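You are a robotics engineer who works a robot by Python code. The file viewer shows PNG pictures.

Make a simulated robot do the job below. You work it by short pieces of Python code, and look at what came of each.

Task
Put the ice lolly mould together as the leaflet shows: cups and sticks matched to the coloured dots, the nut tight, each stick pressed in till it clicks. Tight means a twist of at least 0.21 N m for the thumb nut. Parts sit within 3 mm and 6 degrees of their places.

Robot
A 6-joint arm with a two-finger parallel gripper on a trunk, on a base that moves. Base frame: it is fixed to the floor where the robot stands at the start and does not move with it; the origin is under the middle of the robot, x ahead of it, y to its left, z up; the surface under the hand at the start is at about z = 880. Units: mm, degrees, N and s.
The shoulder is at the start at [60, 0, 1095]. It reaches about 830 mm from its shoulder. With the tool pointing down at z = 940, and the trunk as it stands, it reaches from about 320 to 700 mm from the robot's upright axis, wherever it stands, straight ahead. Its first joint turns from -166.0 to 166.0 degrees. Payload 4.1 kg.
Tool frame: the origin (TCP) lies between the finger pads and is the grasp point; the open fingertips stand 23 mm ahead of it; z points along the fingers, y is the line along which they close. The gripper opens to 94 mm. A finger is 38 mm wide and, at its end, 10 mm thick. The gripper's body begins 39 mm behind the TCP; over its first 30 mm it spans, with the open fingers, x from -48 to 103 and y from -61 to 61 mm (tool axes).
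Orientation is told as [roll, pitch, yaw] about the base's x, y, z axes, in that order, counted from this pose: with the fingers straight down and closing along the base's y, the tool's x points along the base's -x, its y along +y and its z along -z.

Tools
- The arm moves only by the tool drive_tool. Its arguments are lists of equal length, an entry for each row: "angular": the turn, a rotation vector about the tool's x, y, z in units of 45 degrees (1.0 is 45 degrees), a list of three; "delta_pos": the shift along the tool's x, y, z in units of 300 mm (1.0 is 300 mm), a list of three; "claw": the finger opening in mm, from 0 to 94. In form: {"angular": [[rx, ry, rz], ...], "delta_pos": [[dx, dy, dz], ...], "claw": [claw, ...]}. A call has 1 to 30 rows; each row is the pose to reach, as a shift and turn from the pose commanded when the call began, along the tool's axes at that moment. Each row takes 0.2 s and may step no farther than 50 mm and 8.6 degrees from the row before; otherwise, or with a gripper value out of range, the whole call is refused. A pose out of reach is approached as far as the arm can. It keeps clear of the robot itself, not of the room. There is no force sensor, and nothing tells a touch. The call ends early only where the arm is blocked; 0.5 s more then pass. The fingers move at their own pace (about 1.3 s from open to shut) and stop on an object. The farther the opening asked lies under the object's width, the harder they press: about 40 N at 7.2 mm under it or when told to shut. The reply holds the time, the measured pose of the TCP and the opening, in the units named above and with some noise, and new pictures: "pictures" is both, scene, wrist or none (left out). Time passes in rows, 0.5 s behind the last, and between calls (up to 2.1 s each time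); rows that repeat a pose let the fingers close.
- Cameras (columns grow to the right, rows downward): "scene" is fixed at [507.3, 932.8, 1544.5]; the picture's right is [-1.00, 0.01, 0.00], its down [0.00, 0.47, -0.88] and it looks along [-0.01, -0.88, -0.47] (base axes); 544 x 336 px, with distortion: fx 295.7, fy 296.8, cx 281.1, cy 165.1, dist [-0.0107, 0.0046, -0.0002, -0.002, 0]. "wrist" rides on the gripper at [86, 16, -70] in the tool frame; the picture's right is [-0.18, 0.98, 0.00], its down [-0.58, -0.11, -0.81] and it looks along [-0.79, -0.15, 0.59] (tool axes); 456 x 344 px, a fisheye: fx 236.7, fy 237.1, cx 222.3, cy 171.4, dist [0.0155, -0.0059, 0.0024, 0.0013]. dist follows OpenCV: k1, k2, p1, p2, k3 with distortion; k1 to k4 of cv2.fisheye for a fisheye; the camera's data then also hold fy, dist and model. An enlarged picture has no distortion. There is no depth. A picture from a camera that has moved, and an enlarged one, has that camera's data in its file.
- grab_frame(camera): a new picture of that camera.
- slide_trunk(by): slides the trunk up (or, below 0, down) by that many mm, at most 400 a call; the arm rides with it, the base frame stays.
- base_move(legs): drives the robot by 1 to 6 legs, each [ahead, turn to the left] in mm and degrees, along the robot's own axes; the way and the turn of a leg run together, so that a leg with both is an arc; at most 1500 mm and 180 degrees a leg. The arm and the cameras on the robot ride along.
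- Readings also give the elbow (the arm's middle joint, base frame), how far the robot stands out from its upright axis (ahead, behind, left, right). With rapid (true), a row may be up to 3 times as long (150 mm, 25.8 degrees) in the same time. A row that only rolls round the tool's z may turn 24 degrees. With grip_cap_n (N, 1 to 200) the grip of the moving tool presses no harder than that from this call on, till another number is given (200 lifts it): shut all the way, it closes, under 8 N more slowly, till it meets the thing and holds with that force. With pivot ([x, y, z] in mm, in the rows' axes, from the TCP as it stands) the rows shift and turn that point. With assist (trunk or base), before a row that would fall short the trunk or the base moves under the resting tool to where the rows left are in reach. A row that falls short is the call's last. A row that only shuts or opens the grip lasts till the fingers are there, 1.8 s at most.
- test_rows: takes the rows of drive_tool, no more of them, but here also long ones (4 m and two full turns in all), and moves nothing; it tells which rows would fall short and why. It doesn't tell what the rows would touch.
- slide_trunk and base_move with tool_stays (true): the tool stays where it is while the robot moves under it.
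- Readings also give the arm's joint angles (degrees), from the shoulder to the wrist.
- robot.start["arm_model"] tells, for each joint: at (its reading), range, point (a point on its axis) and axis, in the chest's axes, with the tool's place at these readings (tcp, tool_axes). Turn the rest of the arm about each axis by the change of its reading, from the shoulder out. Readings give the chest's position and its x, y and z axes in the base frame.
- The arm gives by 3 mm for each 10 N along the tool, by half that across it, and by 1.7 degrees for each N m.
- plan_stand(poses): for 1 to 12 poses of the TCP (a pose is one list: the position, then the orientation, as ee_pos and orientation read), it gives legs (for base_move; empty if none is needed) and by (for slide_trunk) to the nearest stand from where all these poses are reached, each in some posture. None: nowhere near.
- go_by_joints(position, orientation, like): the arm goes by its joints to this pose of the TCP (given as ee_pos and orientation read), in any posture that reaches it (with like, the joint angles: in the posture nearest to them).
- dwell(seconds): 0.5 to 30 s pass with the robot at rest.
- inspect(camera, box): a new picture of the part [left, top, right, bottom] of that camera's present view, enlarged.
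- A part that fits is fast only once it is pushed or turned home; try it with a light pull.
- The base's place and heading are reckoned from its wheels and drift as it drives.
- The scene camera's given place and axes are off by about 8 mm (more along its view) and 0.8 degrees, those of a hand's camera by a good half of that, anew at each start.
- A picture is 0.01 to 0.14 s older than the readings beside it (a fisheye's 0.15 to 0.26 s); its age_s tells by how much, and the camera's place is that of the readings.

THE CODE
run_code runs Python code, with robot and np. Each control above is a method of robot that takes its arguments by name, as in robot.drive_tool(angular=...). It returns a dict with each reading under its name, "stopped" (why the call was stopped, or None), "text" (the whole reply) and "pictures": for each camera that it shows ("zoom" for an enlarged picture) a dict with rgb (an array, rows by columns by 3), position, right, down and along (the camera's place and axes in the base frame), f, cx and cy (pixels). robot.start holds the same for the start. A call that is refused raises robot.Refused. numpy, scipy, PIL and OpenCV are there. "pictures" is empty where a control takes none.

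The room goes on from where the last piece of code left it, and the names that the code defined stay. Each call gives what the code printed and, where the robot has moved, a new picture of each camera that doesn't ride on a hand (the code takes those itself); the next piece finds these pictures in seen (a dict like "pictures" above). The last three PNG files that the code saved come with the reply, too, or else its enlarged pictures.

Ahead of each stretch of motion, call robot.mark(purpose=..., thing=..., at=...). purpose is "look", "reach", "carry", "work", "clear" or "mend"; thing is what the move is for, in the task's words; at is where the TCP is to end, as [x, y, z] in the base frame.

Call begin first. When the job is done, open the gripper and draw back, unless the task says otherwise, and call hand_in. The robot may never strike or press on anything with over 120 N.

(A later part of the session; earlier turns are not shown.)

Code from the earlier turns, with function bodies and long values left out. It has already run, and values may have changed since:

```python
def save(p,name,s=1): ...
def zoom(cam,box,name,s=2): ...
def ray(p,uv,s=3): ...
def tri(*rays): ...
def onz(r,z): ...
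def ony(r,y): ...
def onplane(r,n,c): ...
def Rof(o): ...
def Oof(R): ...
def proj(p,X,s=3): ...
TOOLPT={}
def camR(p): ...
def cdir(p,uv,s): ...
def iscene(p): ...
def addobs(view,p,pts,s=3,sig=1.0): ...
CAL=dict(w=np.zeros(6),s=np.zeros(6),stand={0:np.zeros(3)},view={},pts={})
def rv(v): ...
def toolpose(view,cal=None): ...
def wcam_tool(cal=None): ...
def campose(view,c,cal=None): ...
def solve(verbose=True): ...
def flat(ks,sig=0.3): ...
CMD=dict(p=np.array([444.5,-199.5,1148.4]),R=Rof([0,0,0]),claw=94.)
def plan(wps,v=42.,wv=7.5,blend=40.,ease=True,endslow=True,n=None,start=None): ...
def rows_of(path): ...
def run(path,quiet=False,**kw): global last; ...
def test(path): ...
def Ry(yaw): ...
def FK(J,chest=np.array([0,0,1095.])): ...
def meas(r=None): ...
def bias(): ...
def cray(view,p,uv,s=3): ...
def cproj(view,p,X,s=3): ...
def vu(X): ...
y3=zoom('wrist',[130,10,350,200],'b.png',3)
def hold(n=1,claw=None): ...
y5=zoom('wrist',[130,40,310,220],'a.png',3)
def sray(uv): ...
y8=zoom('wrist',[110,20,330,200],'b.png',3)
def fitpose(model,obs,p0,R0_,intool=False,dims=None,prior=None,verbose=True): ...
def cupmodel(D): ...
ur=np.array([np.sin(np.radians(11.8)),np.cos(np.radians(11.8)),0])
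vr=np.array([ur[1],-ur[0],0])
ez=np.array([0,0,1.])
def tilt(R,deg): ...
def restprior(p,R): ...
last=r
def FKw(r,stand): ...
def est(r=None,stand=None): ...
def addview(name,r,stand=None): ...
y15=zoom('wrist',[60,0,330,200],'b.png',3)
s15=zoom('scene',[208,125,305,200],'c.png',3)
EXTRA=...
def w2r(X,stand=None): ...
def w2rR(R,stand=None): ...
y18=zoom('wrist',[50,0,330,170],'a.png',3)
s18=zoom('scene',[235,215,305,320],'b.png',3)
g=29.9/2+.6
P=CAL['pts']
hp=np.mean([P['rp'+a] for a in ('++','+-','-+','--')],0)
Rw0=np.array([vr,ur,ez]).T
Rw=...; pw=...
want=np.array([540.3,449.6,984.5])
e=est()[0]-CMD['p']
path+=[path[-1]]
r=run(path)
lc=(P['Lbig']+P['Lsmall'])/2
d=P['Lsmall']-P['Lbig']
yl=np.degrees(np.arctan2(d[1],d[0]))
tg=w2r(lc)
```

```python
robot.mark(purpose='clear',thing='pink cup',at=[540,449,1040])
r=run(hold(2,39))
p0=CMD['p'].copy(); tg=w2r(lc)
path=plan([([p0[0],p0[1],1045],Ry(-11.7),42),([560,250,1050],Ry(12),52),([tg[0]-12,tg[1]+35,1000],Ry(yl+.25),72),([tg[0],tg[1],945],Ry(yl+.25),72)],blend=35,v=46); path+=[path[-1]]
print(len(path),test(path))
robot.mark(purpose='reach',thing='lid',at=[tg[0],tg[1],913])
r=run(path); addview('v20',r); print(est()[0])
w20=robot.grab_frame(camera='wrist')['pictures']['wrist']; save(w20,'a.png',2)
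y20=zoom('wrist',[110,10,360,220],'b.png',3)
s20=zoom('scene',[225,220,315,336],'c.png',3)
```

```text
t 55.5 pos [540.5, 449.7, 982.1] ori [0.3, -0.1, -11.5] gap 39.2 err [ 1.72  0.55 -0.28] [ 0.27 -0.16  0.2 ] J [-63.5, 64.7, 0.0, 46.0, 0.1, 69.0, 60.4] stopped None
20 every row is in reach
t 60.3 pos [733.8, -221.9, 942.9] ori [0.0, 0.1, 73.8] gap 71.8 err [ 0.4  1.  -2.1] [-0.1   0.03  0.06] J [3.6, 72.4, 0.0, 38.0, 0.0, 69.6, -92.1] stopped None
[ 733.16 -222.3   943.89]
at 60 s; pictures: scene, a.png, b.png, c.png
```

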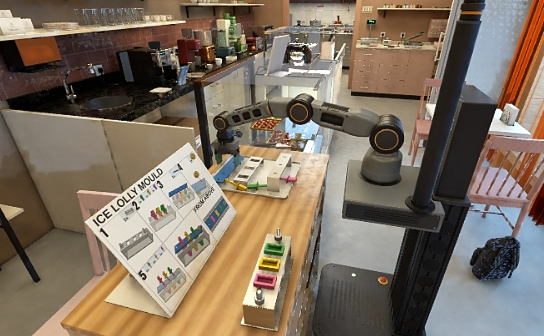

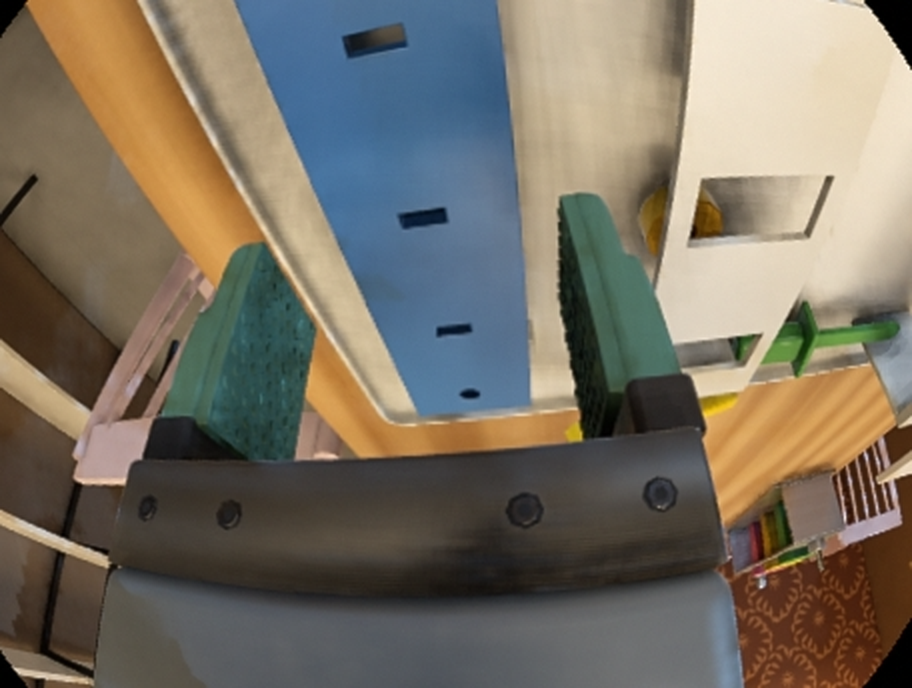

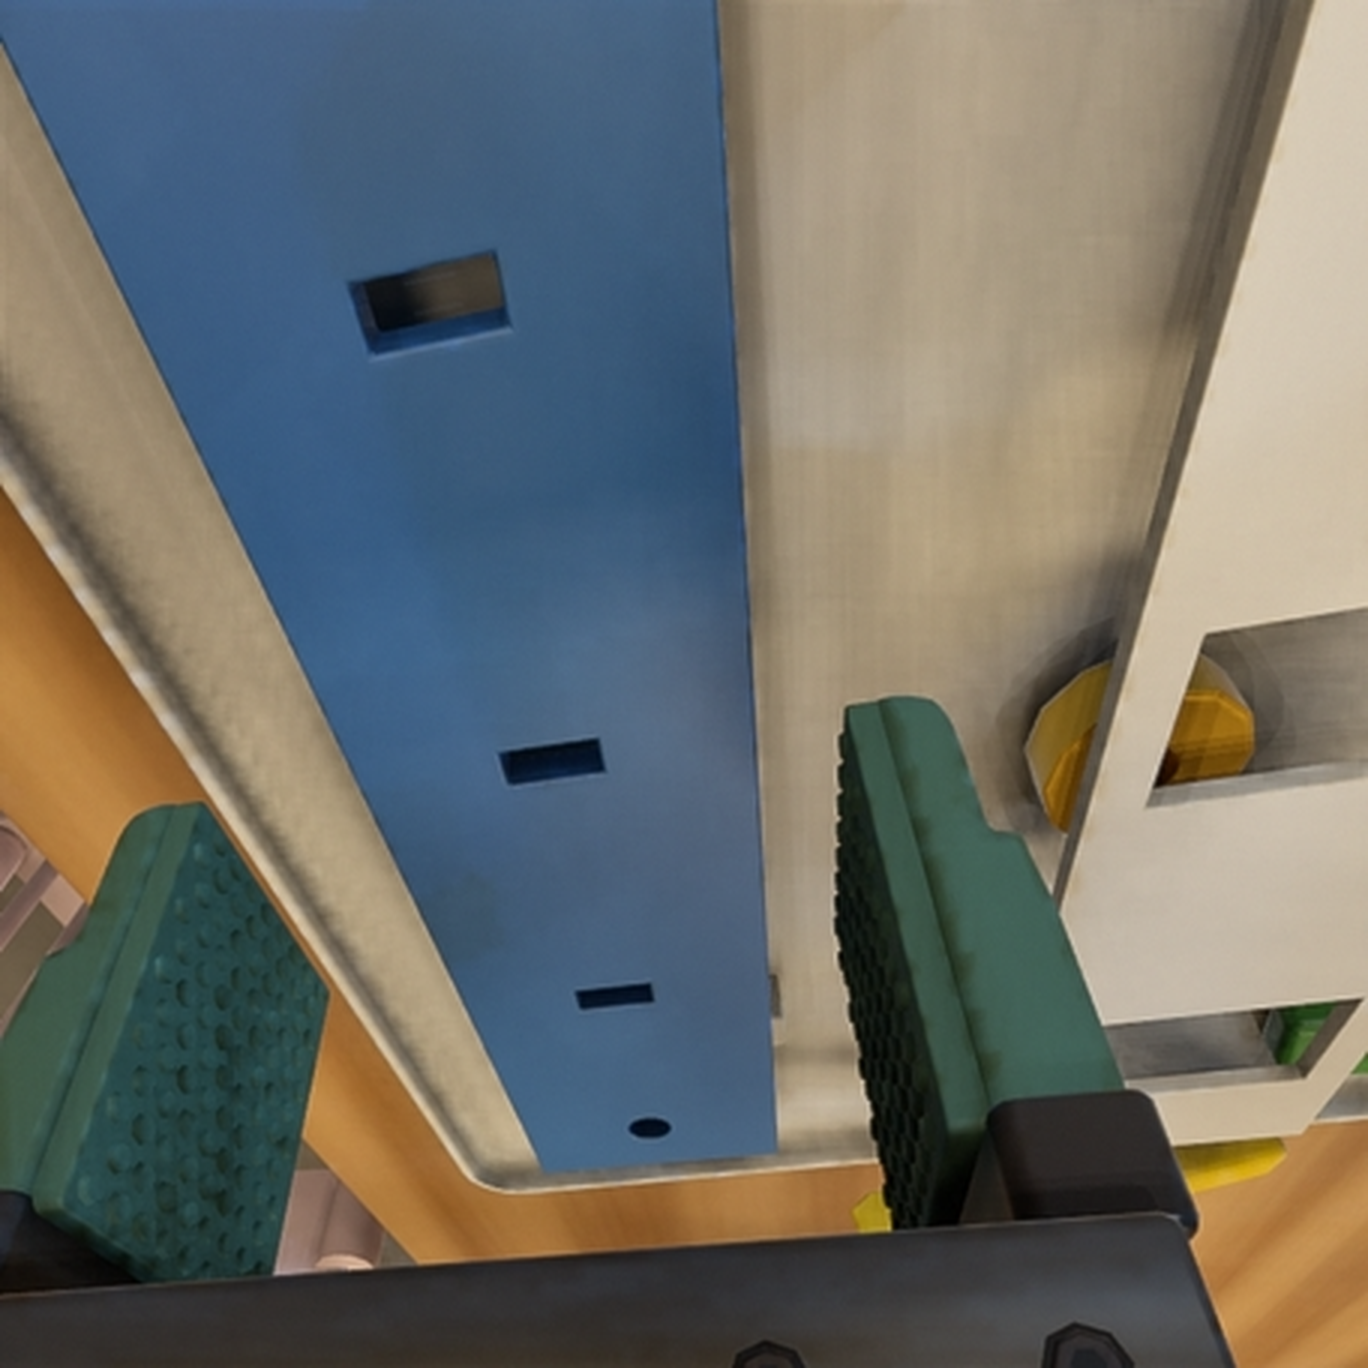

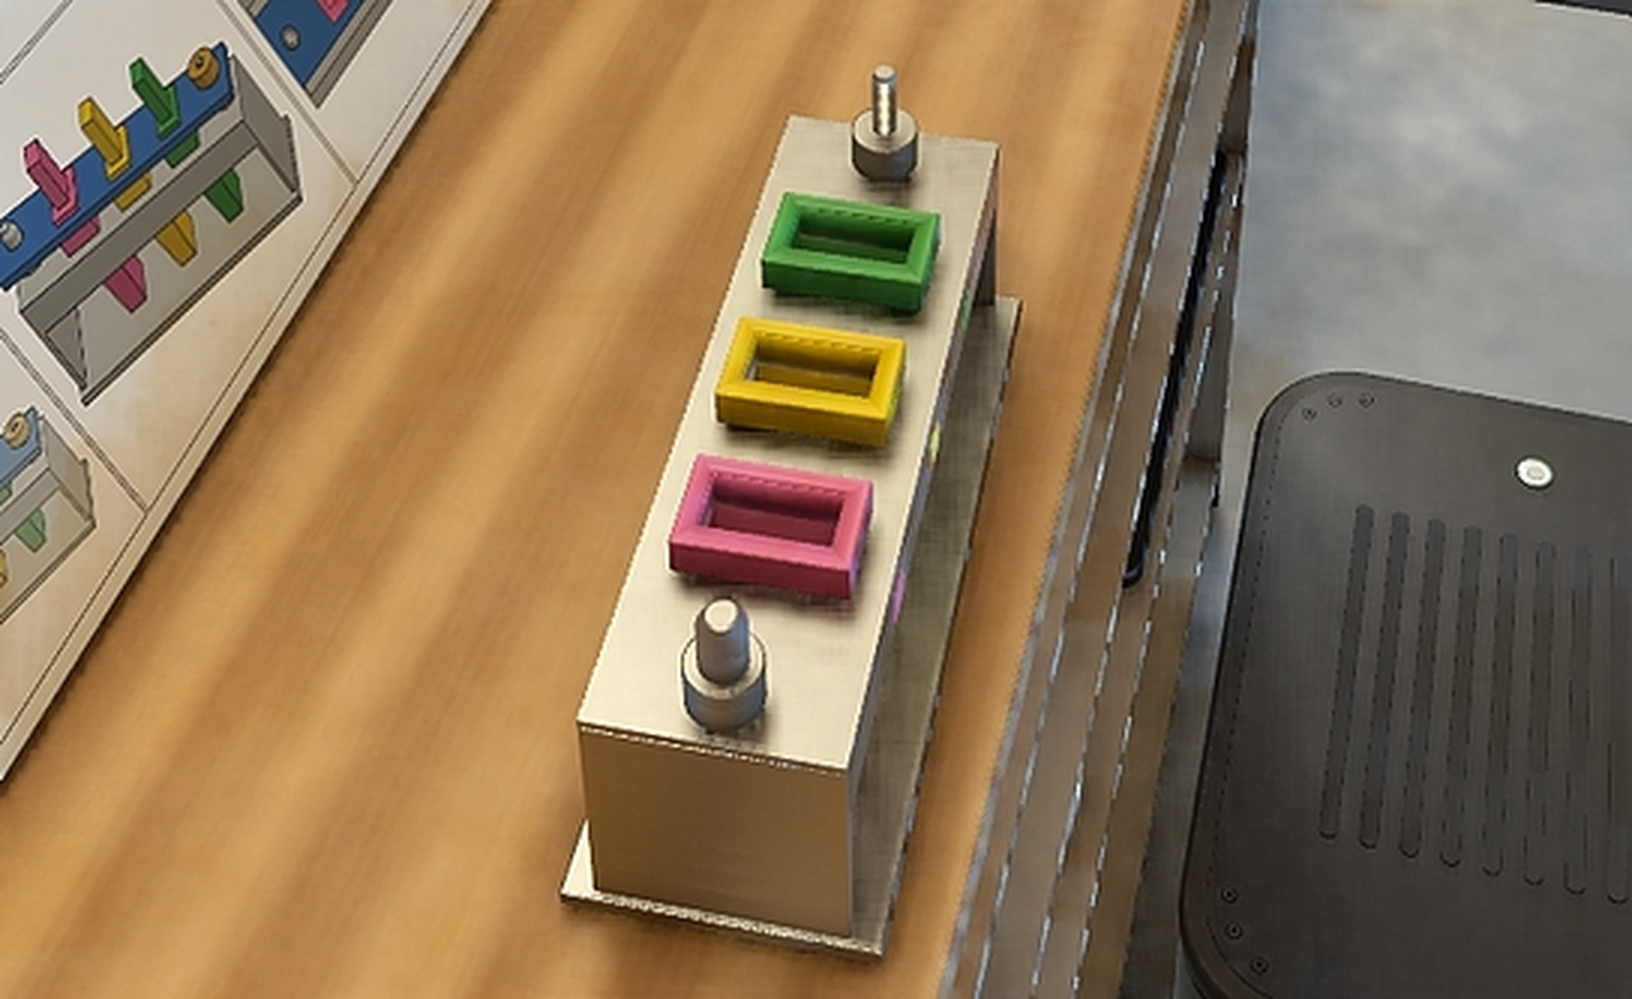

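```python
addobs('v20',y20,{'Ls1':(433,302),'Ls2':(553,761),'Ls3':(615,996),'Lsmall':(650,1128),'H2+-':(1206,634),'H2++':(1145,808)},sig=1.5)
y20b=zoom('wrist',[305,70,385,140],'a.png',3)
y20c=zoom('wrist',[160,0,220,45],'b.png',2)
y20d=zoom('wrist',[340,135,456,215],'c.png',3)
solve(); P=CAL['pts']
lc=(P['Lbig']+P['Lsmall'])/2; d=P['Lsmall']-P['Lbig']; yl=np.degrees(np.arctan2(d[1],d[0])); print(lc,yl,w2r(lc),CAL['view']['v20'][:3],[vu(P[k]) for k in('Lbig','Ls1','Ls2','Ls3','Lsmall')])
print('slot',[vu(onz(cray('v20',y20,u),P['Ls1'][2])) for u in [(346,283),(497,249),(516,329),(371,358)]])
print('edges',[vu(onz(cray('v20',y20,u),P['Ls1'][2])) for u in [(0,42),(540,1171),(776,1154),(716,0)]])
```

```text
w [-0.63  5.77  5.36] [-0.33  0.49 -0.43] +- [0.39 0.37 0.44] [0.12 0.12 0.09] 
s [1.23 3.91 1.32] [-0.57  0.11  0.09] +- [1.46 1.55 2.64] rms 0.41
stands {0: (array([0., 0.]), np.float64(0.0)), 1: (array([1.22, 1.03]), np.float64(-0.22))}
worst [('v1', 's', '1fo-', np.float64(1.3)), ('v0', 'w', 'tb_-x-y', np.float64(1.3)), ('v0', 's', 'tb_-x-y', np.float64(1.2)), ('v15', 's', 'Pc', np.float64(1.1)), ('v0', 's', 'lb_h1_-x+y', np.float64(1.1)), ('v18', 's', '18fo+', np.float64(1.0))]
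[ 733.21 -224.9   901.01] 73.59723672391816 [ 732.85 -223.1   901.01] [0.12 0.12 0.  ] [array([ 765.45, -120.84,  900.96]), array([765.58, -72.15, 900.98]), array([766.4 , -17.89, 900.98]), array([767.26,  35.62, 901.01]), array([767.97,  84.63, 901.05])]
slot [array([772.94, -75.23, 900.98]), array([758.55, -75.07, 900.98]), array([758.43, -68.74, 900.98]), array([772.94, -69.05, 900.98])]
edges [array([793.61, -95.3 , 900.98]), array([796.84, 100.61, 900.98]), array([740.74, 102.79, 900.98]), array([737.71, -86.97, 900.98])]
at 60 s; pictures: a.png, b.png, c.png
```

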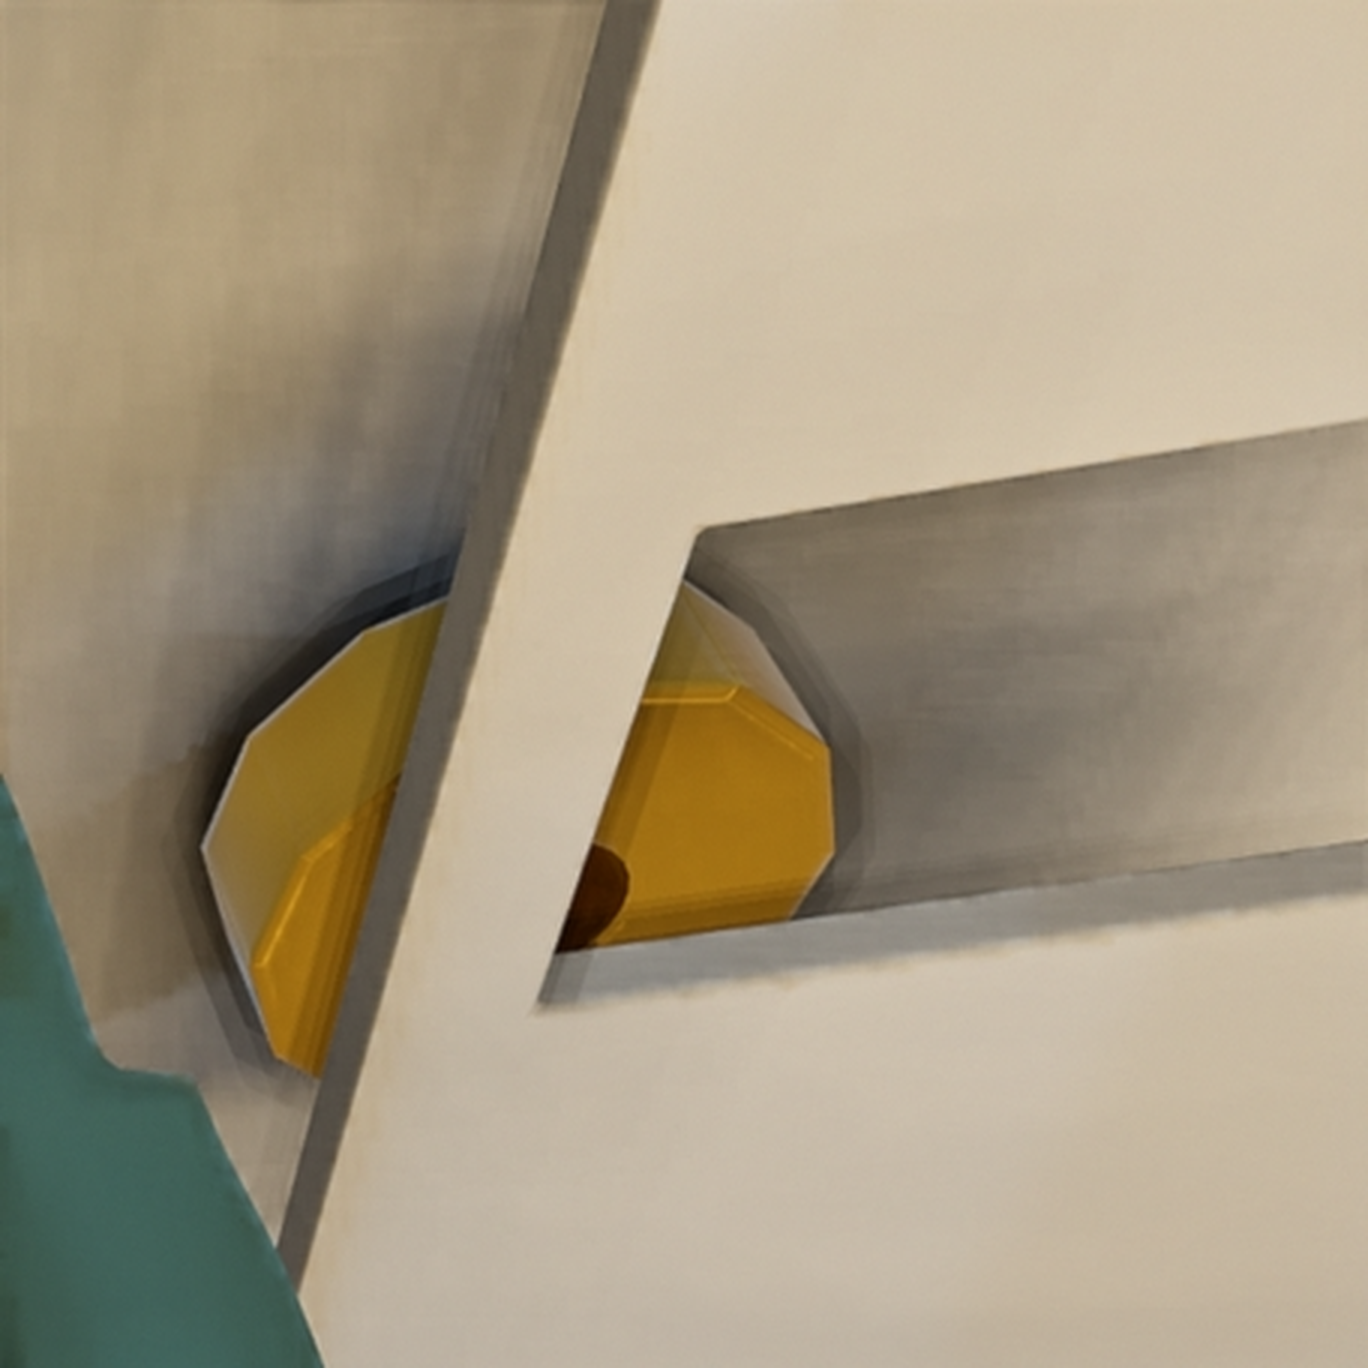

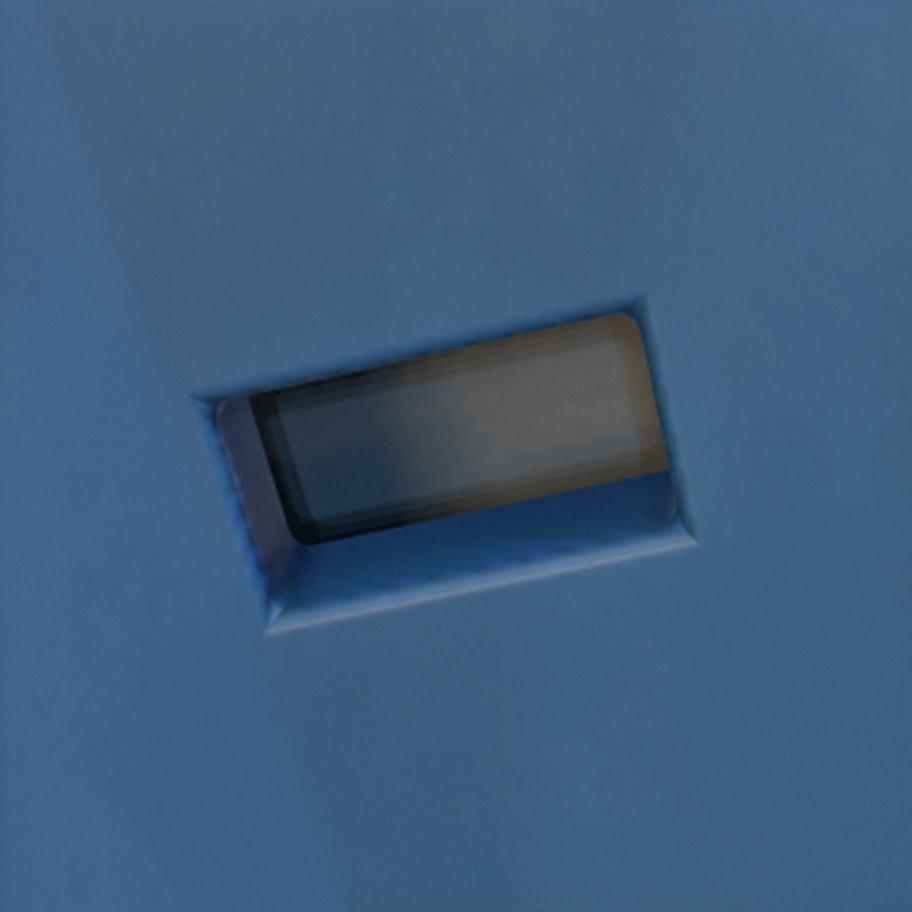

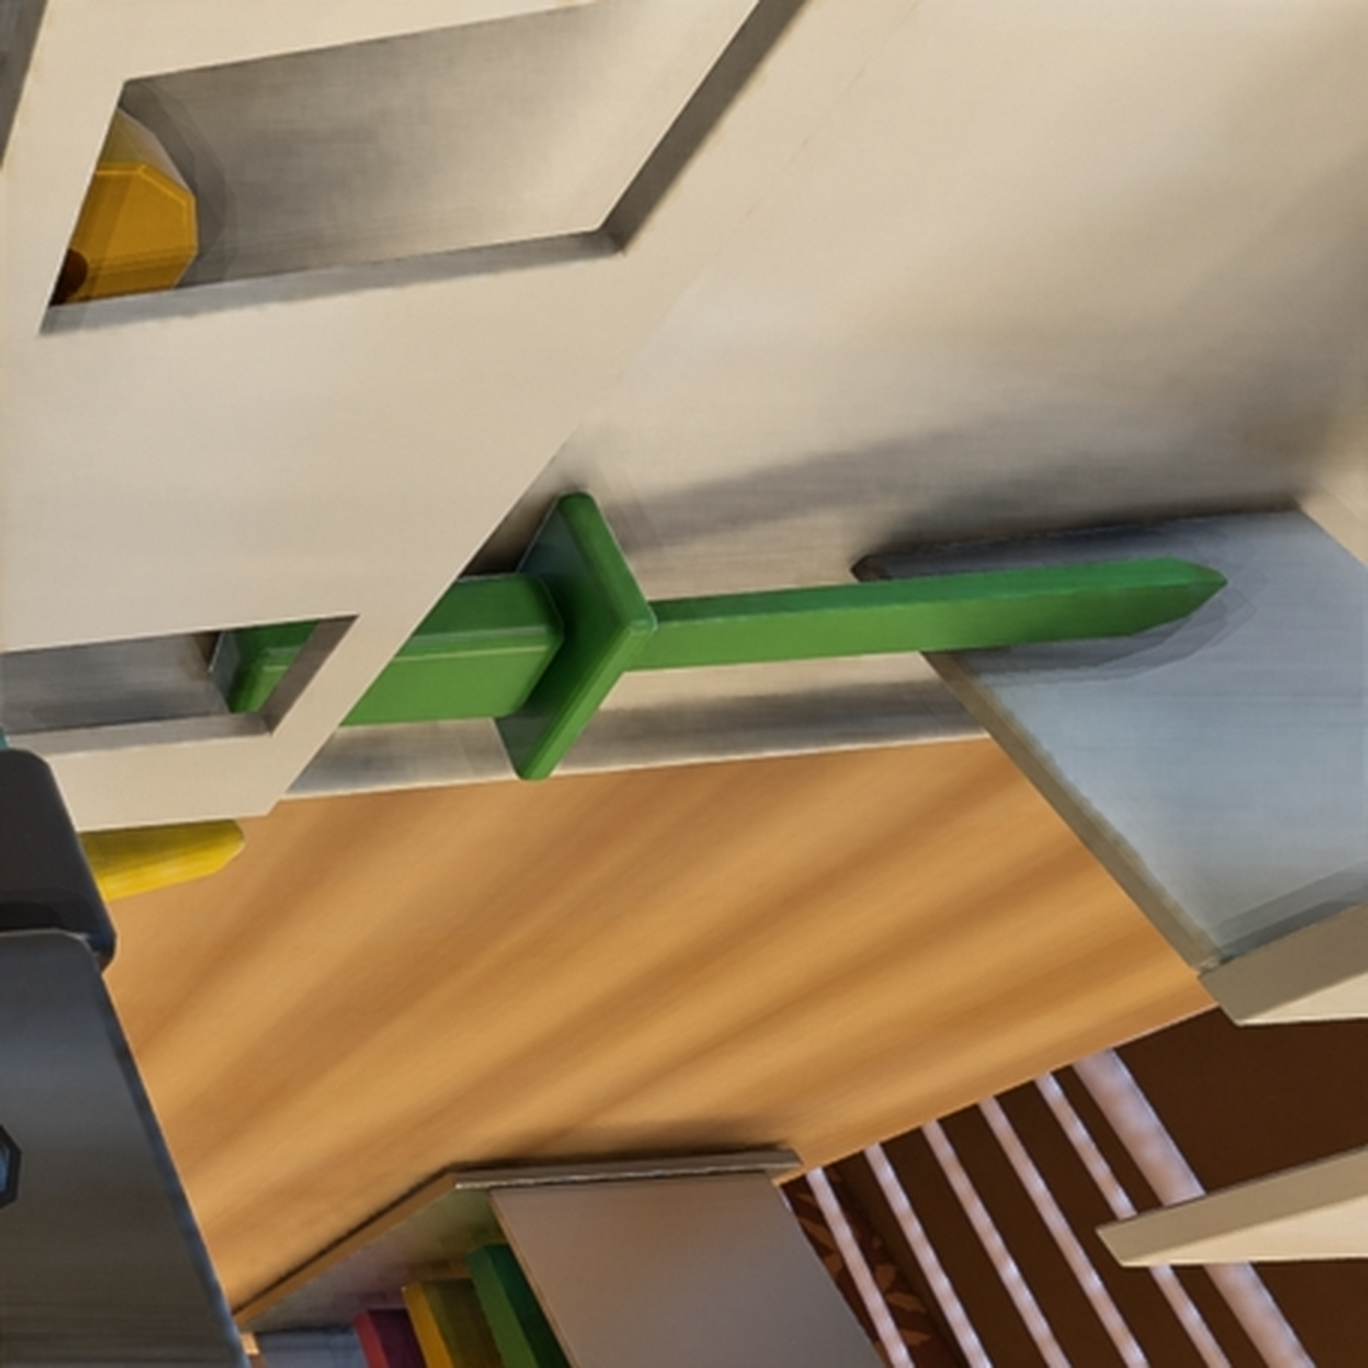

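```python
def circ(pts):
    pts=np.array(pts)[:,:2]; A=np.c_[2*pts,np.ones(len(pts))]; s=np.linalg.lstsq(A,(pts**2).sum(1),rcond=None)[0]; return s[:2],np.sqrt(s[2]+s[0]**2+s[1]**2)
zf=883.4
print('bottom',circ([vu(onz(cray('v20',y20b,u),zf)) for u in [(364,630),(248,738),(202,848),(755,625)]]))
for H in (10,12,14,16): print(H,circ([vu(onz(cray('v20',y20b,u),zf+H)) for u in [(736,686),(828,748),(833,852),(303,853),(252,965),(274,1057)]]))
print('edge',[vu(onz(cray('v20',y20b,u),913.2)) for u in [(662,0),(300,1290)]])
tg=w2r(lc)+[0,-0.4,12.8]
path=plan([(tg,Ry(yl+.2),68)],v=14); path+=[path[-1]]
r=run(path); addview('v21',r); print(est()[0],tg)
y21=zoom('wrist',[110,10,360,220],'a.png',2)
if abs(est()[0]-tg).max()<2.8:
    r=run(hold(2,52)); addview('v22',r)
    y22=zoom('wrist',[110,40,360,240],'b.png',3)
    s22=zoom('scene',[205,135,275,195],'c.png',2)
```

```text
bottom (array([681.16,   6.28]), np.float64(14.667026572026675))
10 (array([681.1 ,   6.72]), np.float64(14.648466779279303))
12 (array([682.19,   4.83]), np.float64(14.394859817580832))
14 (array([683.28,   2.94]), np.float64(14.141252855856361))
16 (array([684.38,   1.05]), np.float64(13.887645894168125))
edge [array([697.85, -52.22, 913.2 ]), array([697.51,  12.51, 913.2 ])]
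t 61.5 pos [733.1, -223.8, 912.7] ori [0.1, 0.1, 73.8] gap 68.1 err [ 0.25 -0.3  -1.11] [-0.07  0.12  0.  ] J [3.7, 76.9, 0.0, 34.8, 0.0, 68.4, -92.3] stopped None
[ 733.5  -223.96  912.72] [ 732.85 -223.5   913.81]
t 62.7 pos [734.7, -223.0, 913.9] ori [0.1, 0.1, 73.8] gap 55.5 err [1.85 0.5  0.09] [-0.07  0.12  0.  ] J [3.7, 76.9, 0.0, 34.7, 0.0, 68.5, -92.2] stopped None
at 63 s; pictures: scene, a.png, b.png, c.png
```

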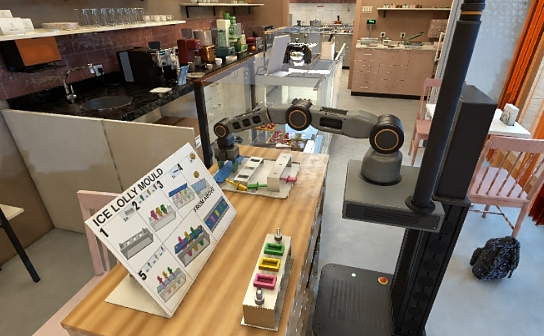

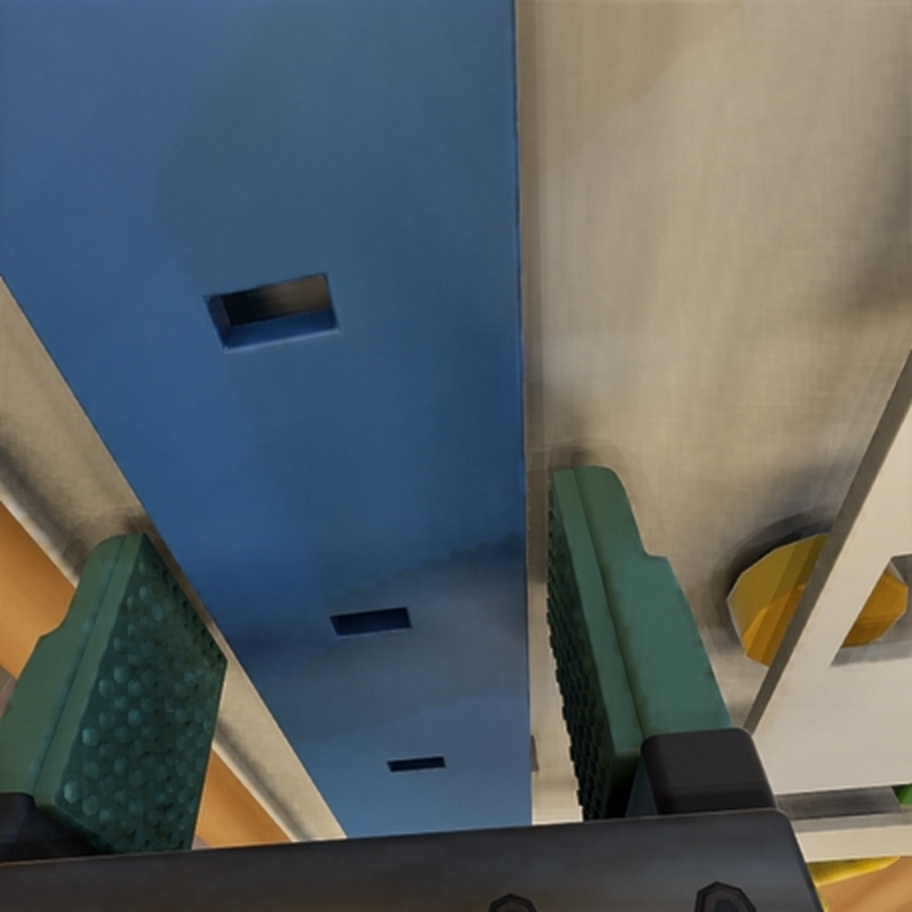

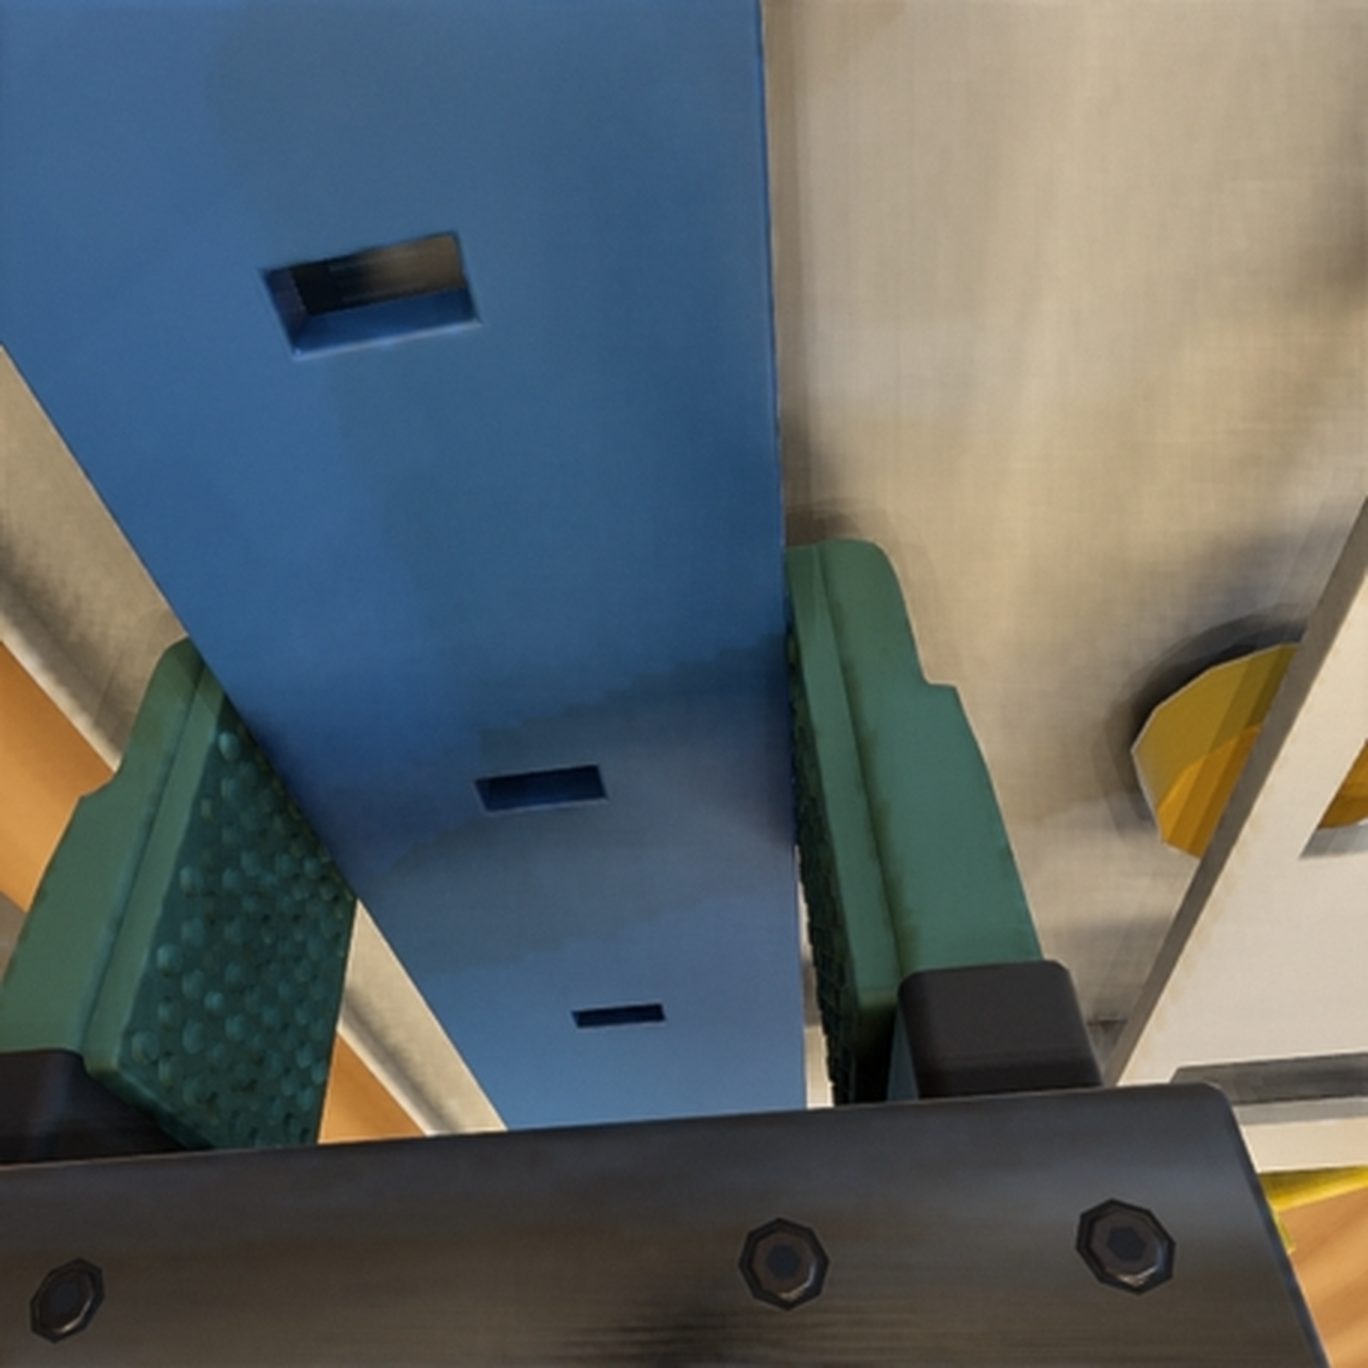

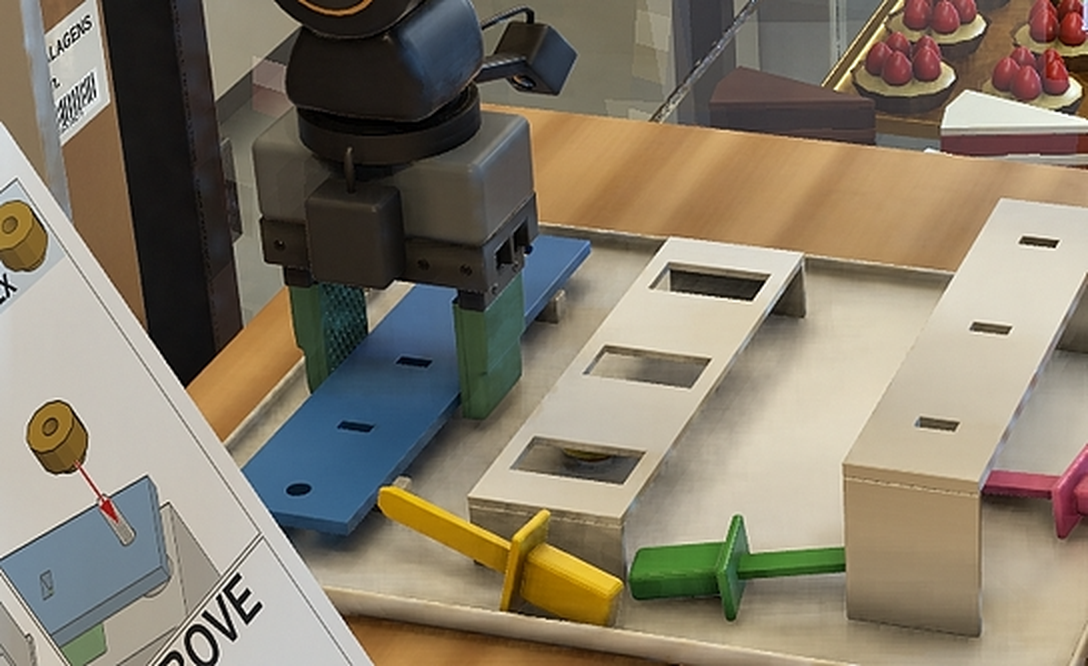

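```python
rc=(P['stud']+P['pin'])/2; d=P['pin']-P['stud']; yr=np.degrees(np.arctan2(d[1],d[0])); print(rc,yr,np.linalg.norm(d[:2]))
tp,tR=toolpose('v22'); print('lid in tool',tR.T@(P['Lbig']-tp),tR.T@(P['Lsmall']-tp))
tg=w2r(rc); p0=CMD['p'].copy(); yt=yr+.22-180
path=plan([([p0[0]-3,p0[1],975],Ry(yl),52),([630,-130,1035],Ry(35),52),([530,190,1042],Ry(-55),52),([tg[0],tg[1],1040],Ry(yt),52),([tg[0],tg[1],1021],Ry(yt),52)],blend=30,v=44,wv=8.2); path+=[path[-1]]
print(len(path),test(path))
robot.mark(purpose='carry',thing='lid',at=[tg[0],tg[1],990])
r=run(path); addview('v23',r); print(est()[0],tg)
w23=robot.grab_frame(camera='wrist')['pictures']['wrist']; save(w23,'a.png',2)
y23=zoom('wrist',[110,40,360,240],'b.png',3)
s23=zoom('scene',[230,215,305,320],'c.png',3)
```

```text
[532.08 394.96 991.62] 78.3338821501603 206.83208071941232
lid in tool [102.57   1.59  12.65] [-102.91    1.34   12.42]
26 every row is in reach
t 68.2 pos [529.7, 395.3, 1025.0] ori [-0.3, 0.2, -101.2] gap 55.5 err [ 0.36 -0.68  4.  ] [0.26 0.25 0.25] J [-60.6, 50.1, 0.0, 66.1, 0.4, 63.8, 147.1] stopped None
[ 529.95  395.   1024.63] [529.34 395.98 991.62]
at 68 s; pictures: scene, a.png, b.png, c.png
```

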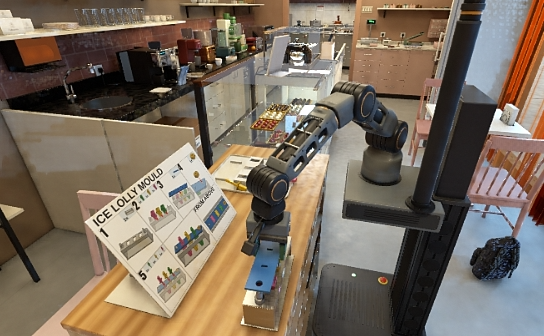

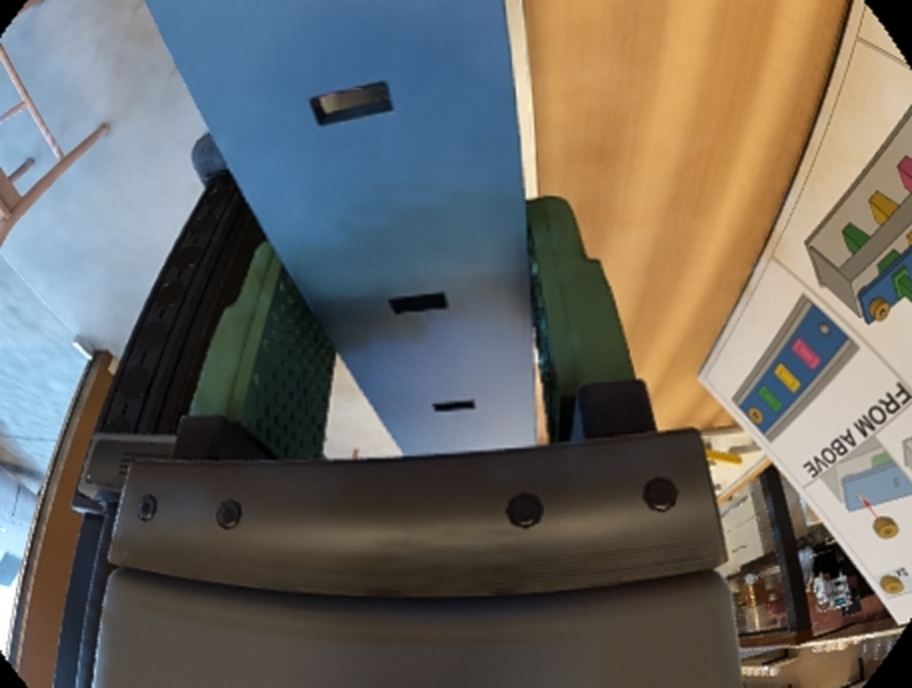

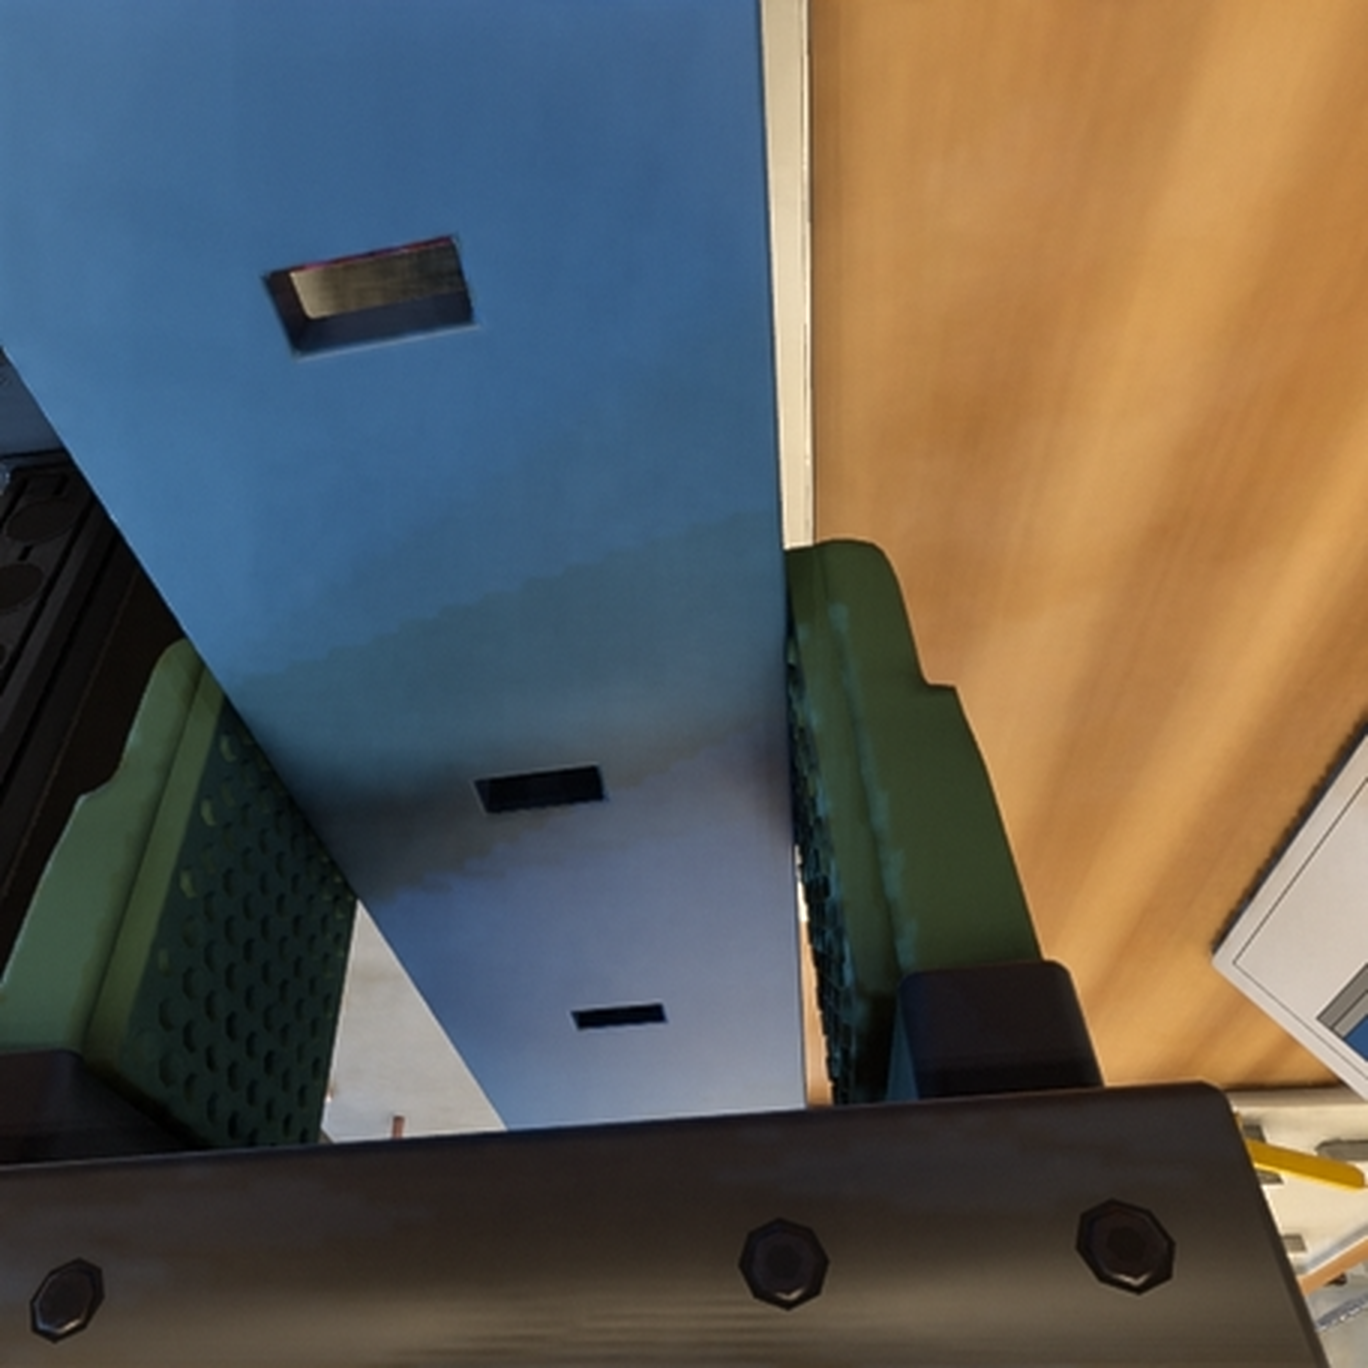

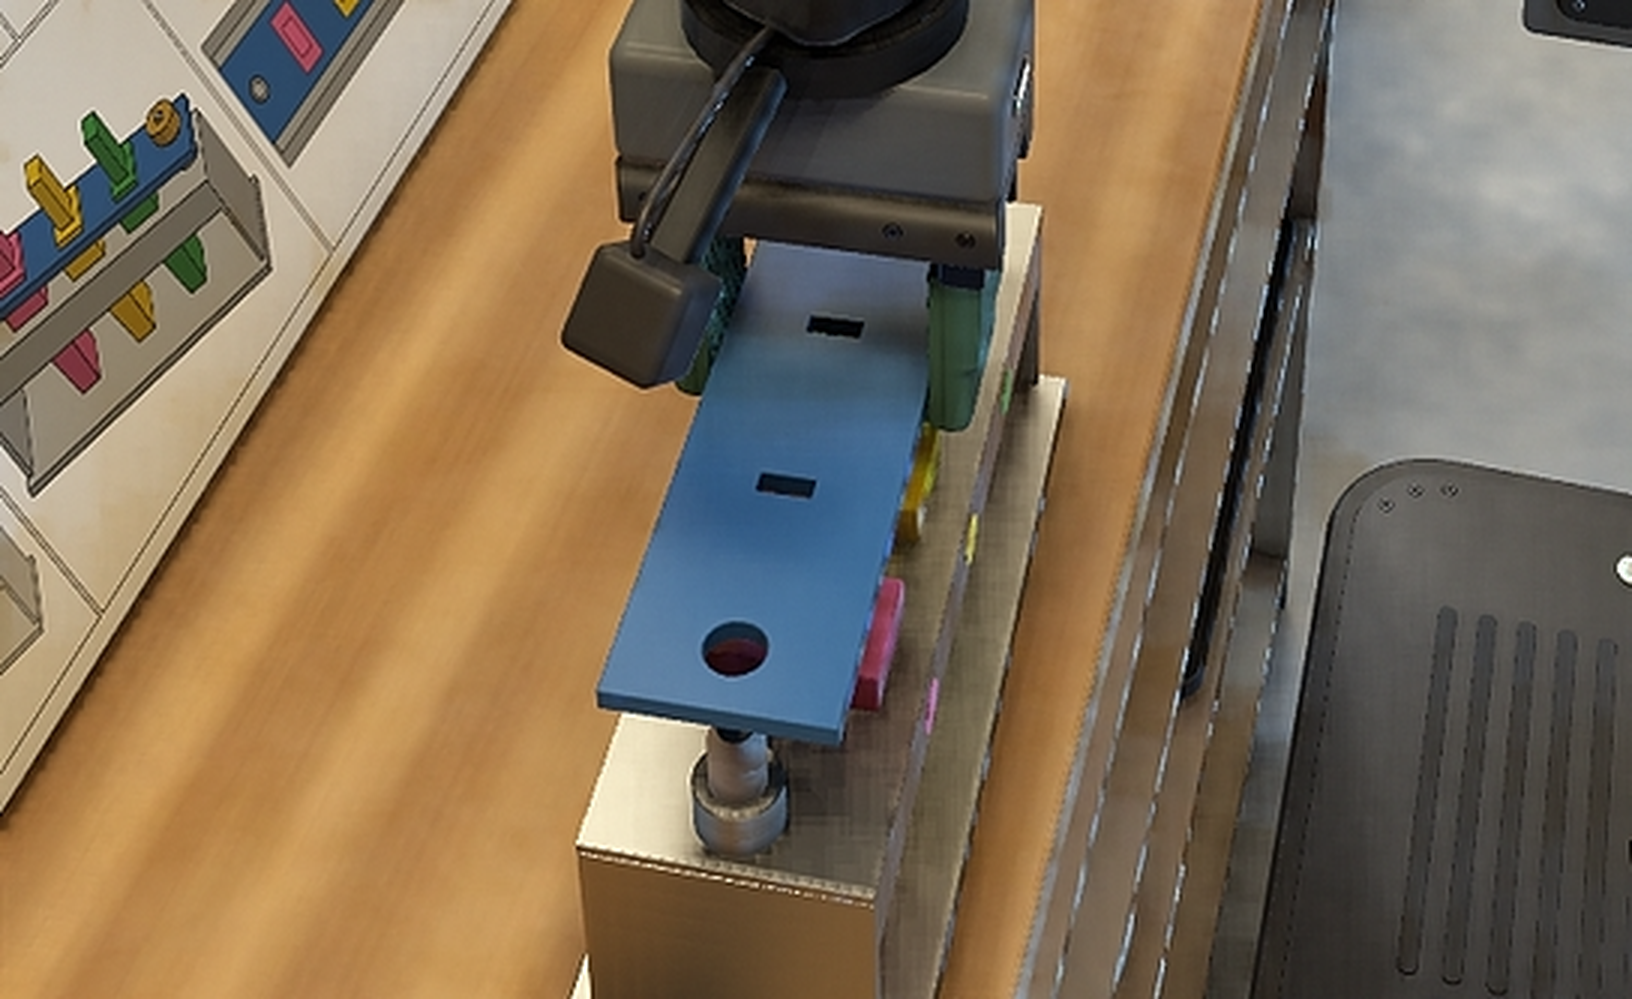

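```python
s23b=zoom('scene',[243,255,290,315],'a.png',3)
def slotc(view,pic,cs,s=3):
    # centre of a quadrilateral by its diagonals
    a,b,c,d=[np.array([*x,1.]) for x in cs]; x=np.cross(np.cross(a,c),np.cross(b,d)); return tuple(x[:2]/x[2])
q1=slotc('v23',y23,[(259,273),(458,232),(482,325),(297,362)]); q2=slotc('v23',y23,[(473,779),(600,765),(608,800),(486,813)]); q3=slotc('v23',y23,[(571,1011),(664,1003),(666,1021),(578,1029)])
TOOLPT.update({'h_s1':((54,0,12.5),(2,2,2)),'h_s2':((0,0,12.5),(2,2,2)),'h_s3':((-54,0,12.5),(2,2,2)),'h_big':((103,0,12.5),(2,2,2)),'h_small':((-103,0,12.5),(2,2,2))})
addobs('v23',y23,{'h_s1':q1,'h_s2':q2,'h_s3':q3},sig=1.2)
addobs('v23',s23,{'h_s1':(786,486),'h_s2':(835,326),'h_big':(735,648.5)},sig=1)
addobs('v22',s22,{'h_s2':(413,362),'h_s3':(356,426),'h_small':(298,489)},2,sig=1)
EXTRA.append(lambda P:np.concatenate([(P['h_s1']+P['h_s3']-2*P['h_s2'])/.15,(P['h_big']+P['h_small']-2*P['h_s2'])/.15,((P['h_big']-P['h_s2'])*54/103-(P['h_s1']-P['h_s2']))/.2,[(np.linalg.norm(P['h_s1']-P['h_s3'])-108)/.2]]))
EXTRA.append(lambda P:np.concatenate([((P['pin']+P['stud'])/2-np.mean([P['rt'+a] for a in ('++','+-','-+','--')],0))[:2]/.2,[(np.linalg.norm((P['pin']-P['stud'])[:2])-np.linalg.norm(P['h_big']-P['h_small']))/.2]]))
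solve(); P=CAL['pts']
tp,tR=toolpose('v23'); print(CAL['view']['v23'][:3],np.degrees(CAL['view']['v23'][3:]))
def rk(X): X=np.asarray(X); return np.array([(X-rc)@vr,(X-rc)@ur,X[2]])
for k in('h_big','h_s1','h_s2','h_s3','h_small'): print(k,P[k],rk(tp+tR@P[k]))
print('pin',rk(P['pin']),'stud',rk(P['stud']),'rack top',P['rt++'][2])
```

```text
w [-0.76  5.8   5.54] [-0.33  0.48 -0.44] +- [0.33 0.33 0.39] [0.11 0.11 0.08] 
s [1.08 3.52 0.76] [-0.56  0.1   0.1 ] +- [1.36 1.34 2.43] rms 0.41
stands {0: (array([0., 0.]), np.float64(0.0)), 1: (array([1.11, 0.92]), np.float64(-0.23))}
worst [('v1', 's', '1fo-', np.float64(1.3)), ('v0', 'w', 'tb_-x-y', np.float64(1.3)), ('v0', 's', 'tb_-x-y', np.float64(1.2)), ('v15', 's', 'Pc', np.float64(1.1)), ('v0', 's', 'lb_h1_-x+y', np.float64(1.1)), ('v18', 's', '18fo+', np.float64(1.0))]
[-0.   -0.04  0.03] [ 0. -0. -0.]
h_big [102.43  -0.38  12.15] [  -0.33  101.44 1012.86]
h_s1 [53.24 -0.3  12.05] [   0.06   52.25 1012.79]
h_s2 [-0.79 -0.16 11.91] [   0.53   -1.78 1012.75]
h_s3 [-54.79  -0.01  11.78] [   1.02  -55.78 1012.7 ]
h_small [-104.01    0.06   11.68] [   1.39 -105.   1012.63]
pin [ -0.15 103.28 988.68] stud [   0.22 -103.2   994.42] rack top 957.3023189019906
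at 68 s; pictures: a.png
```

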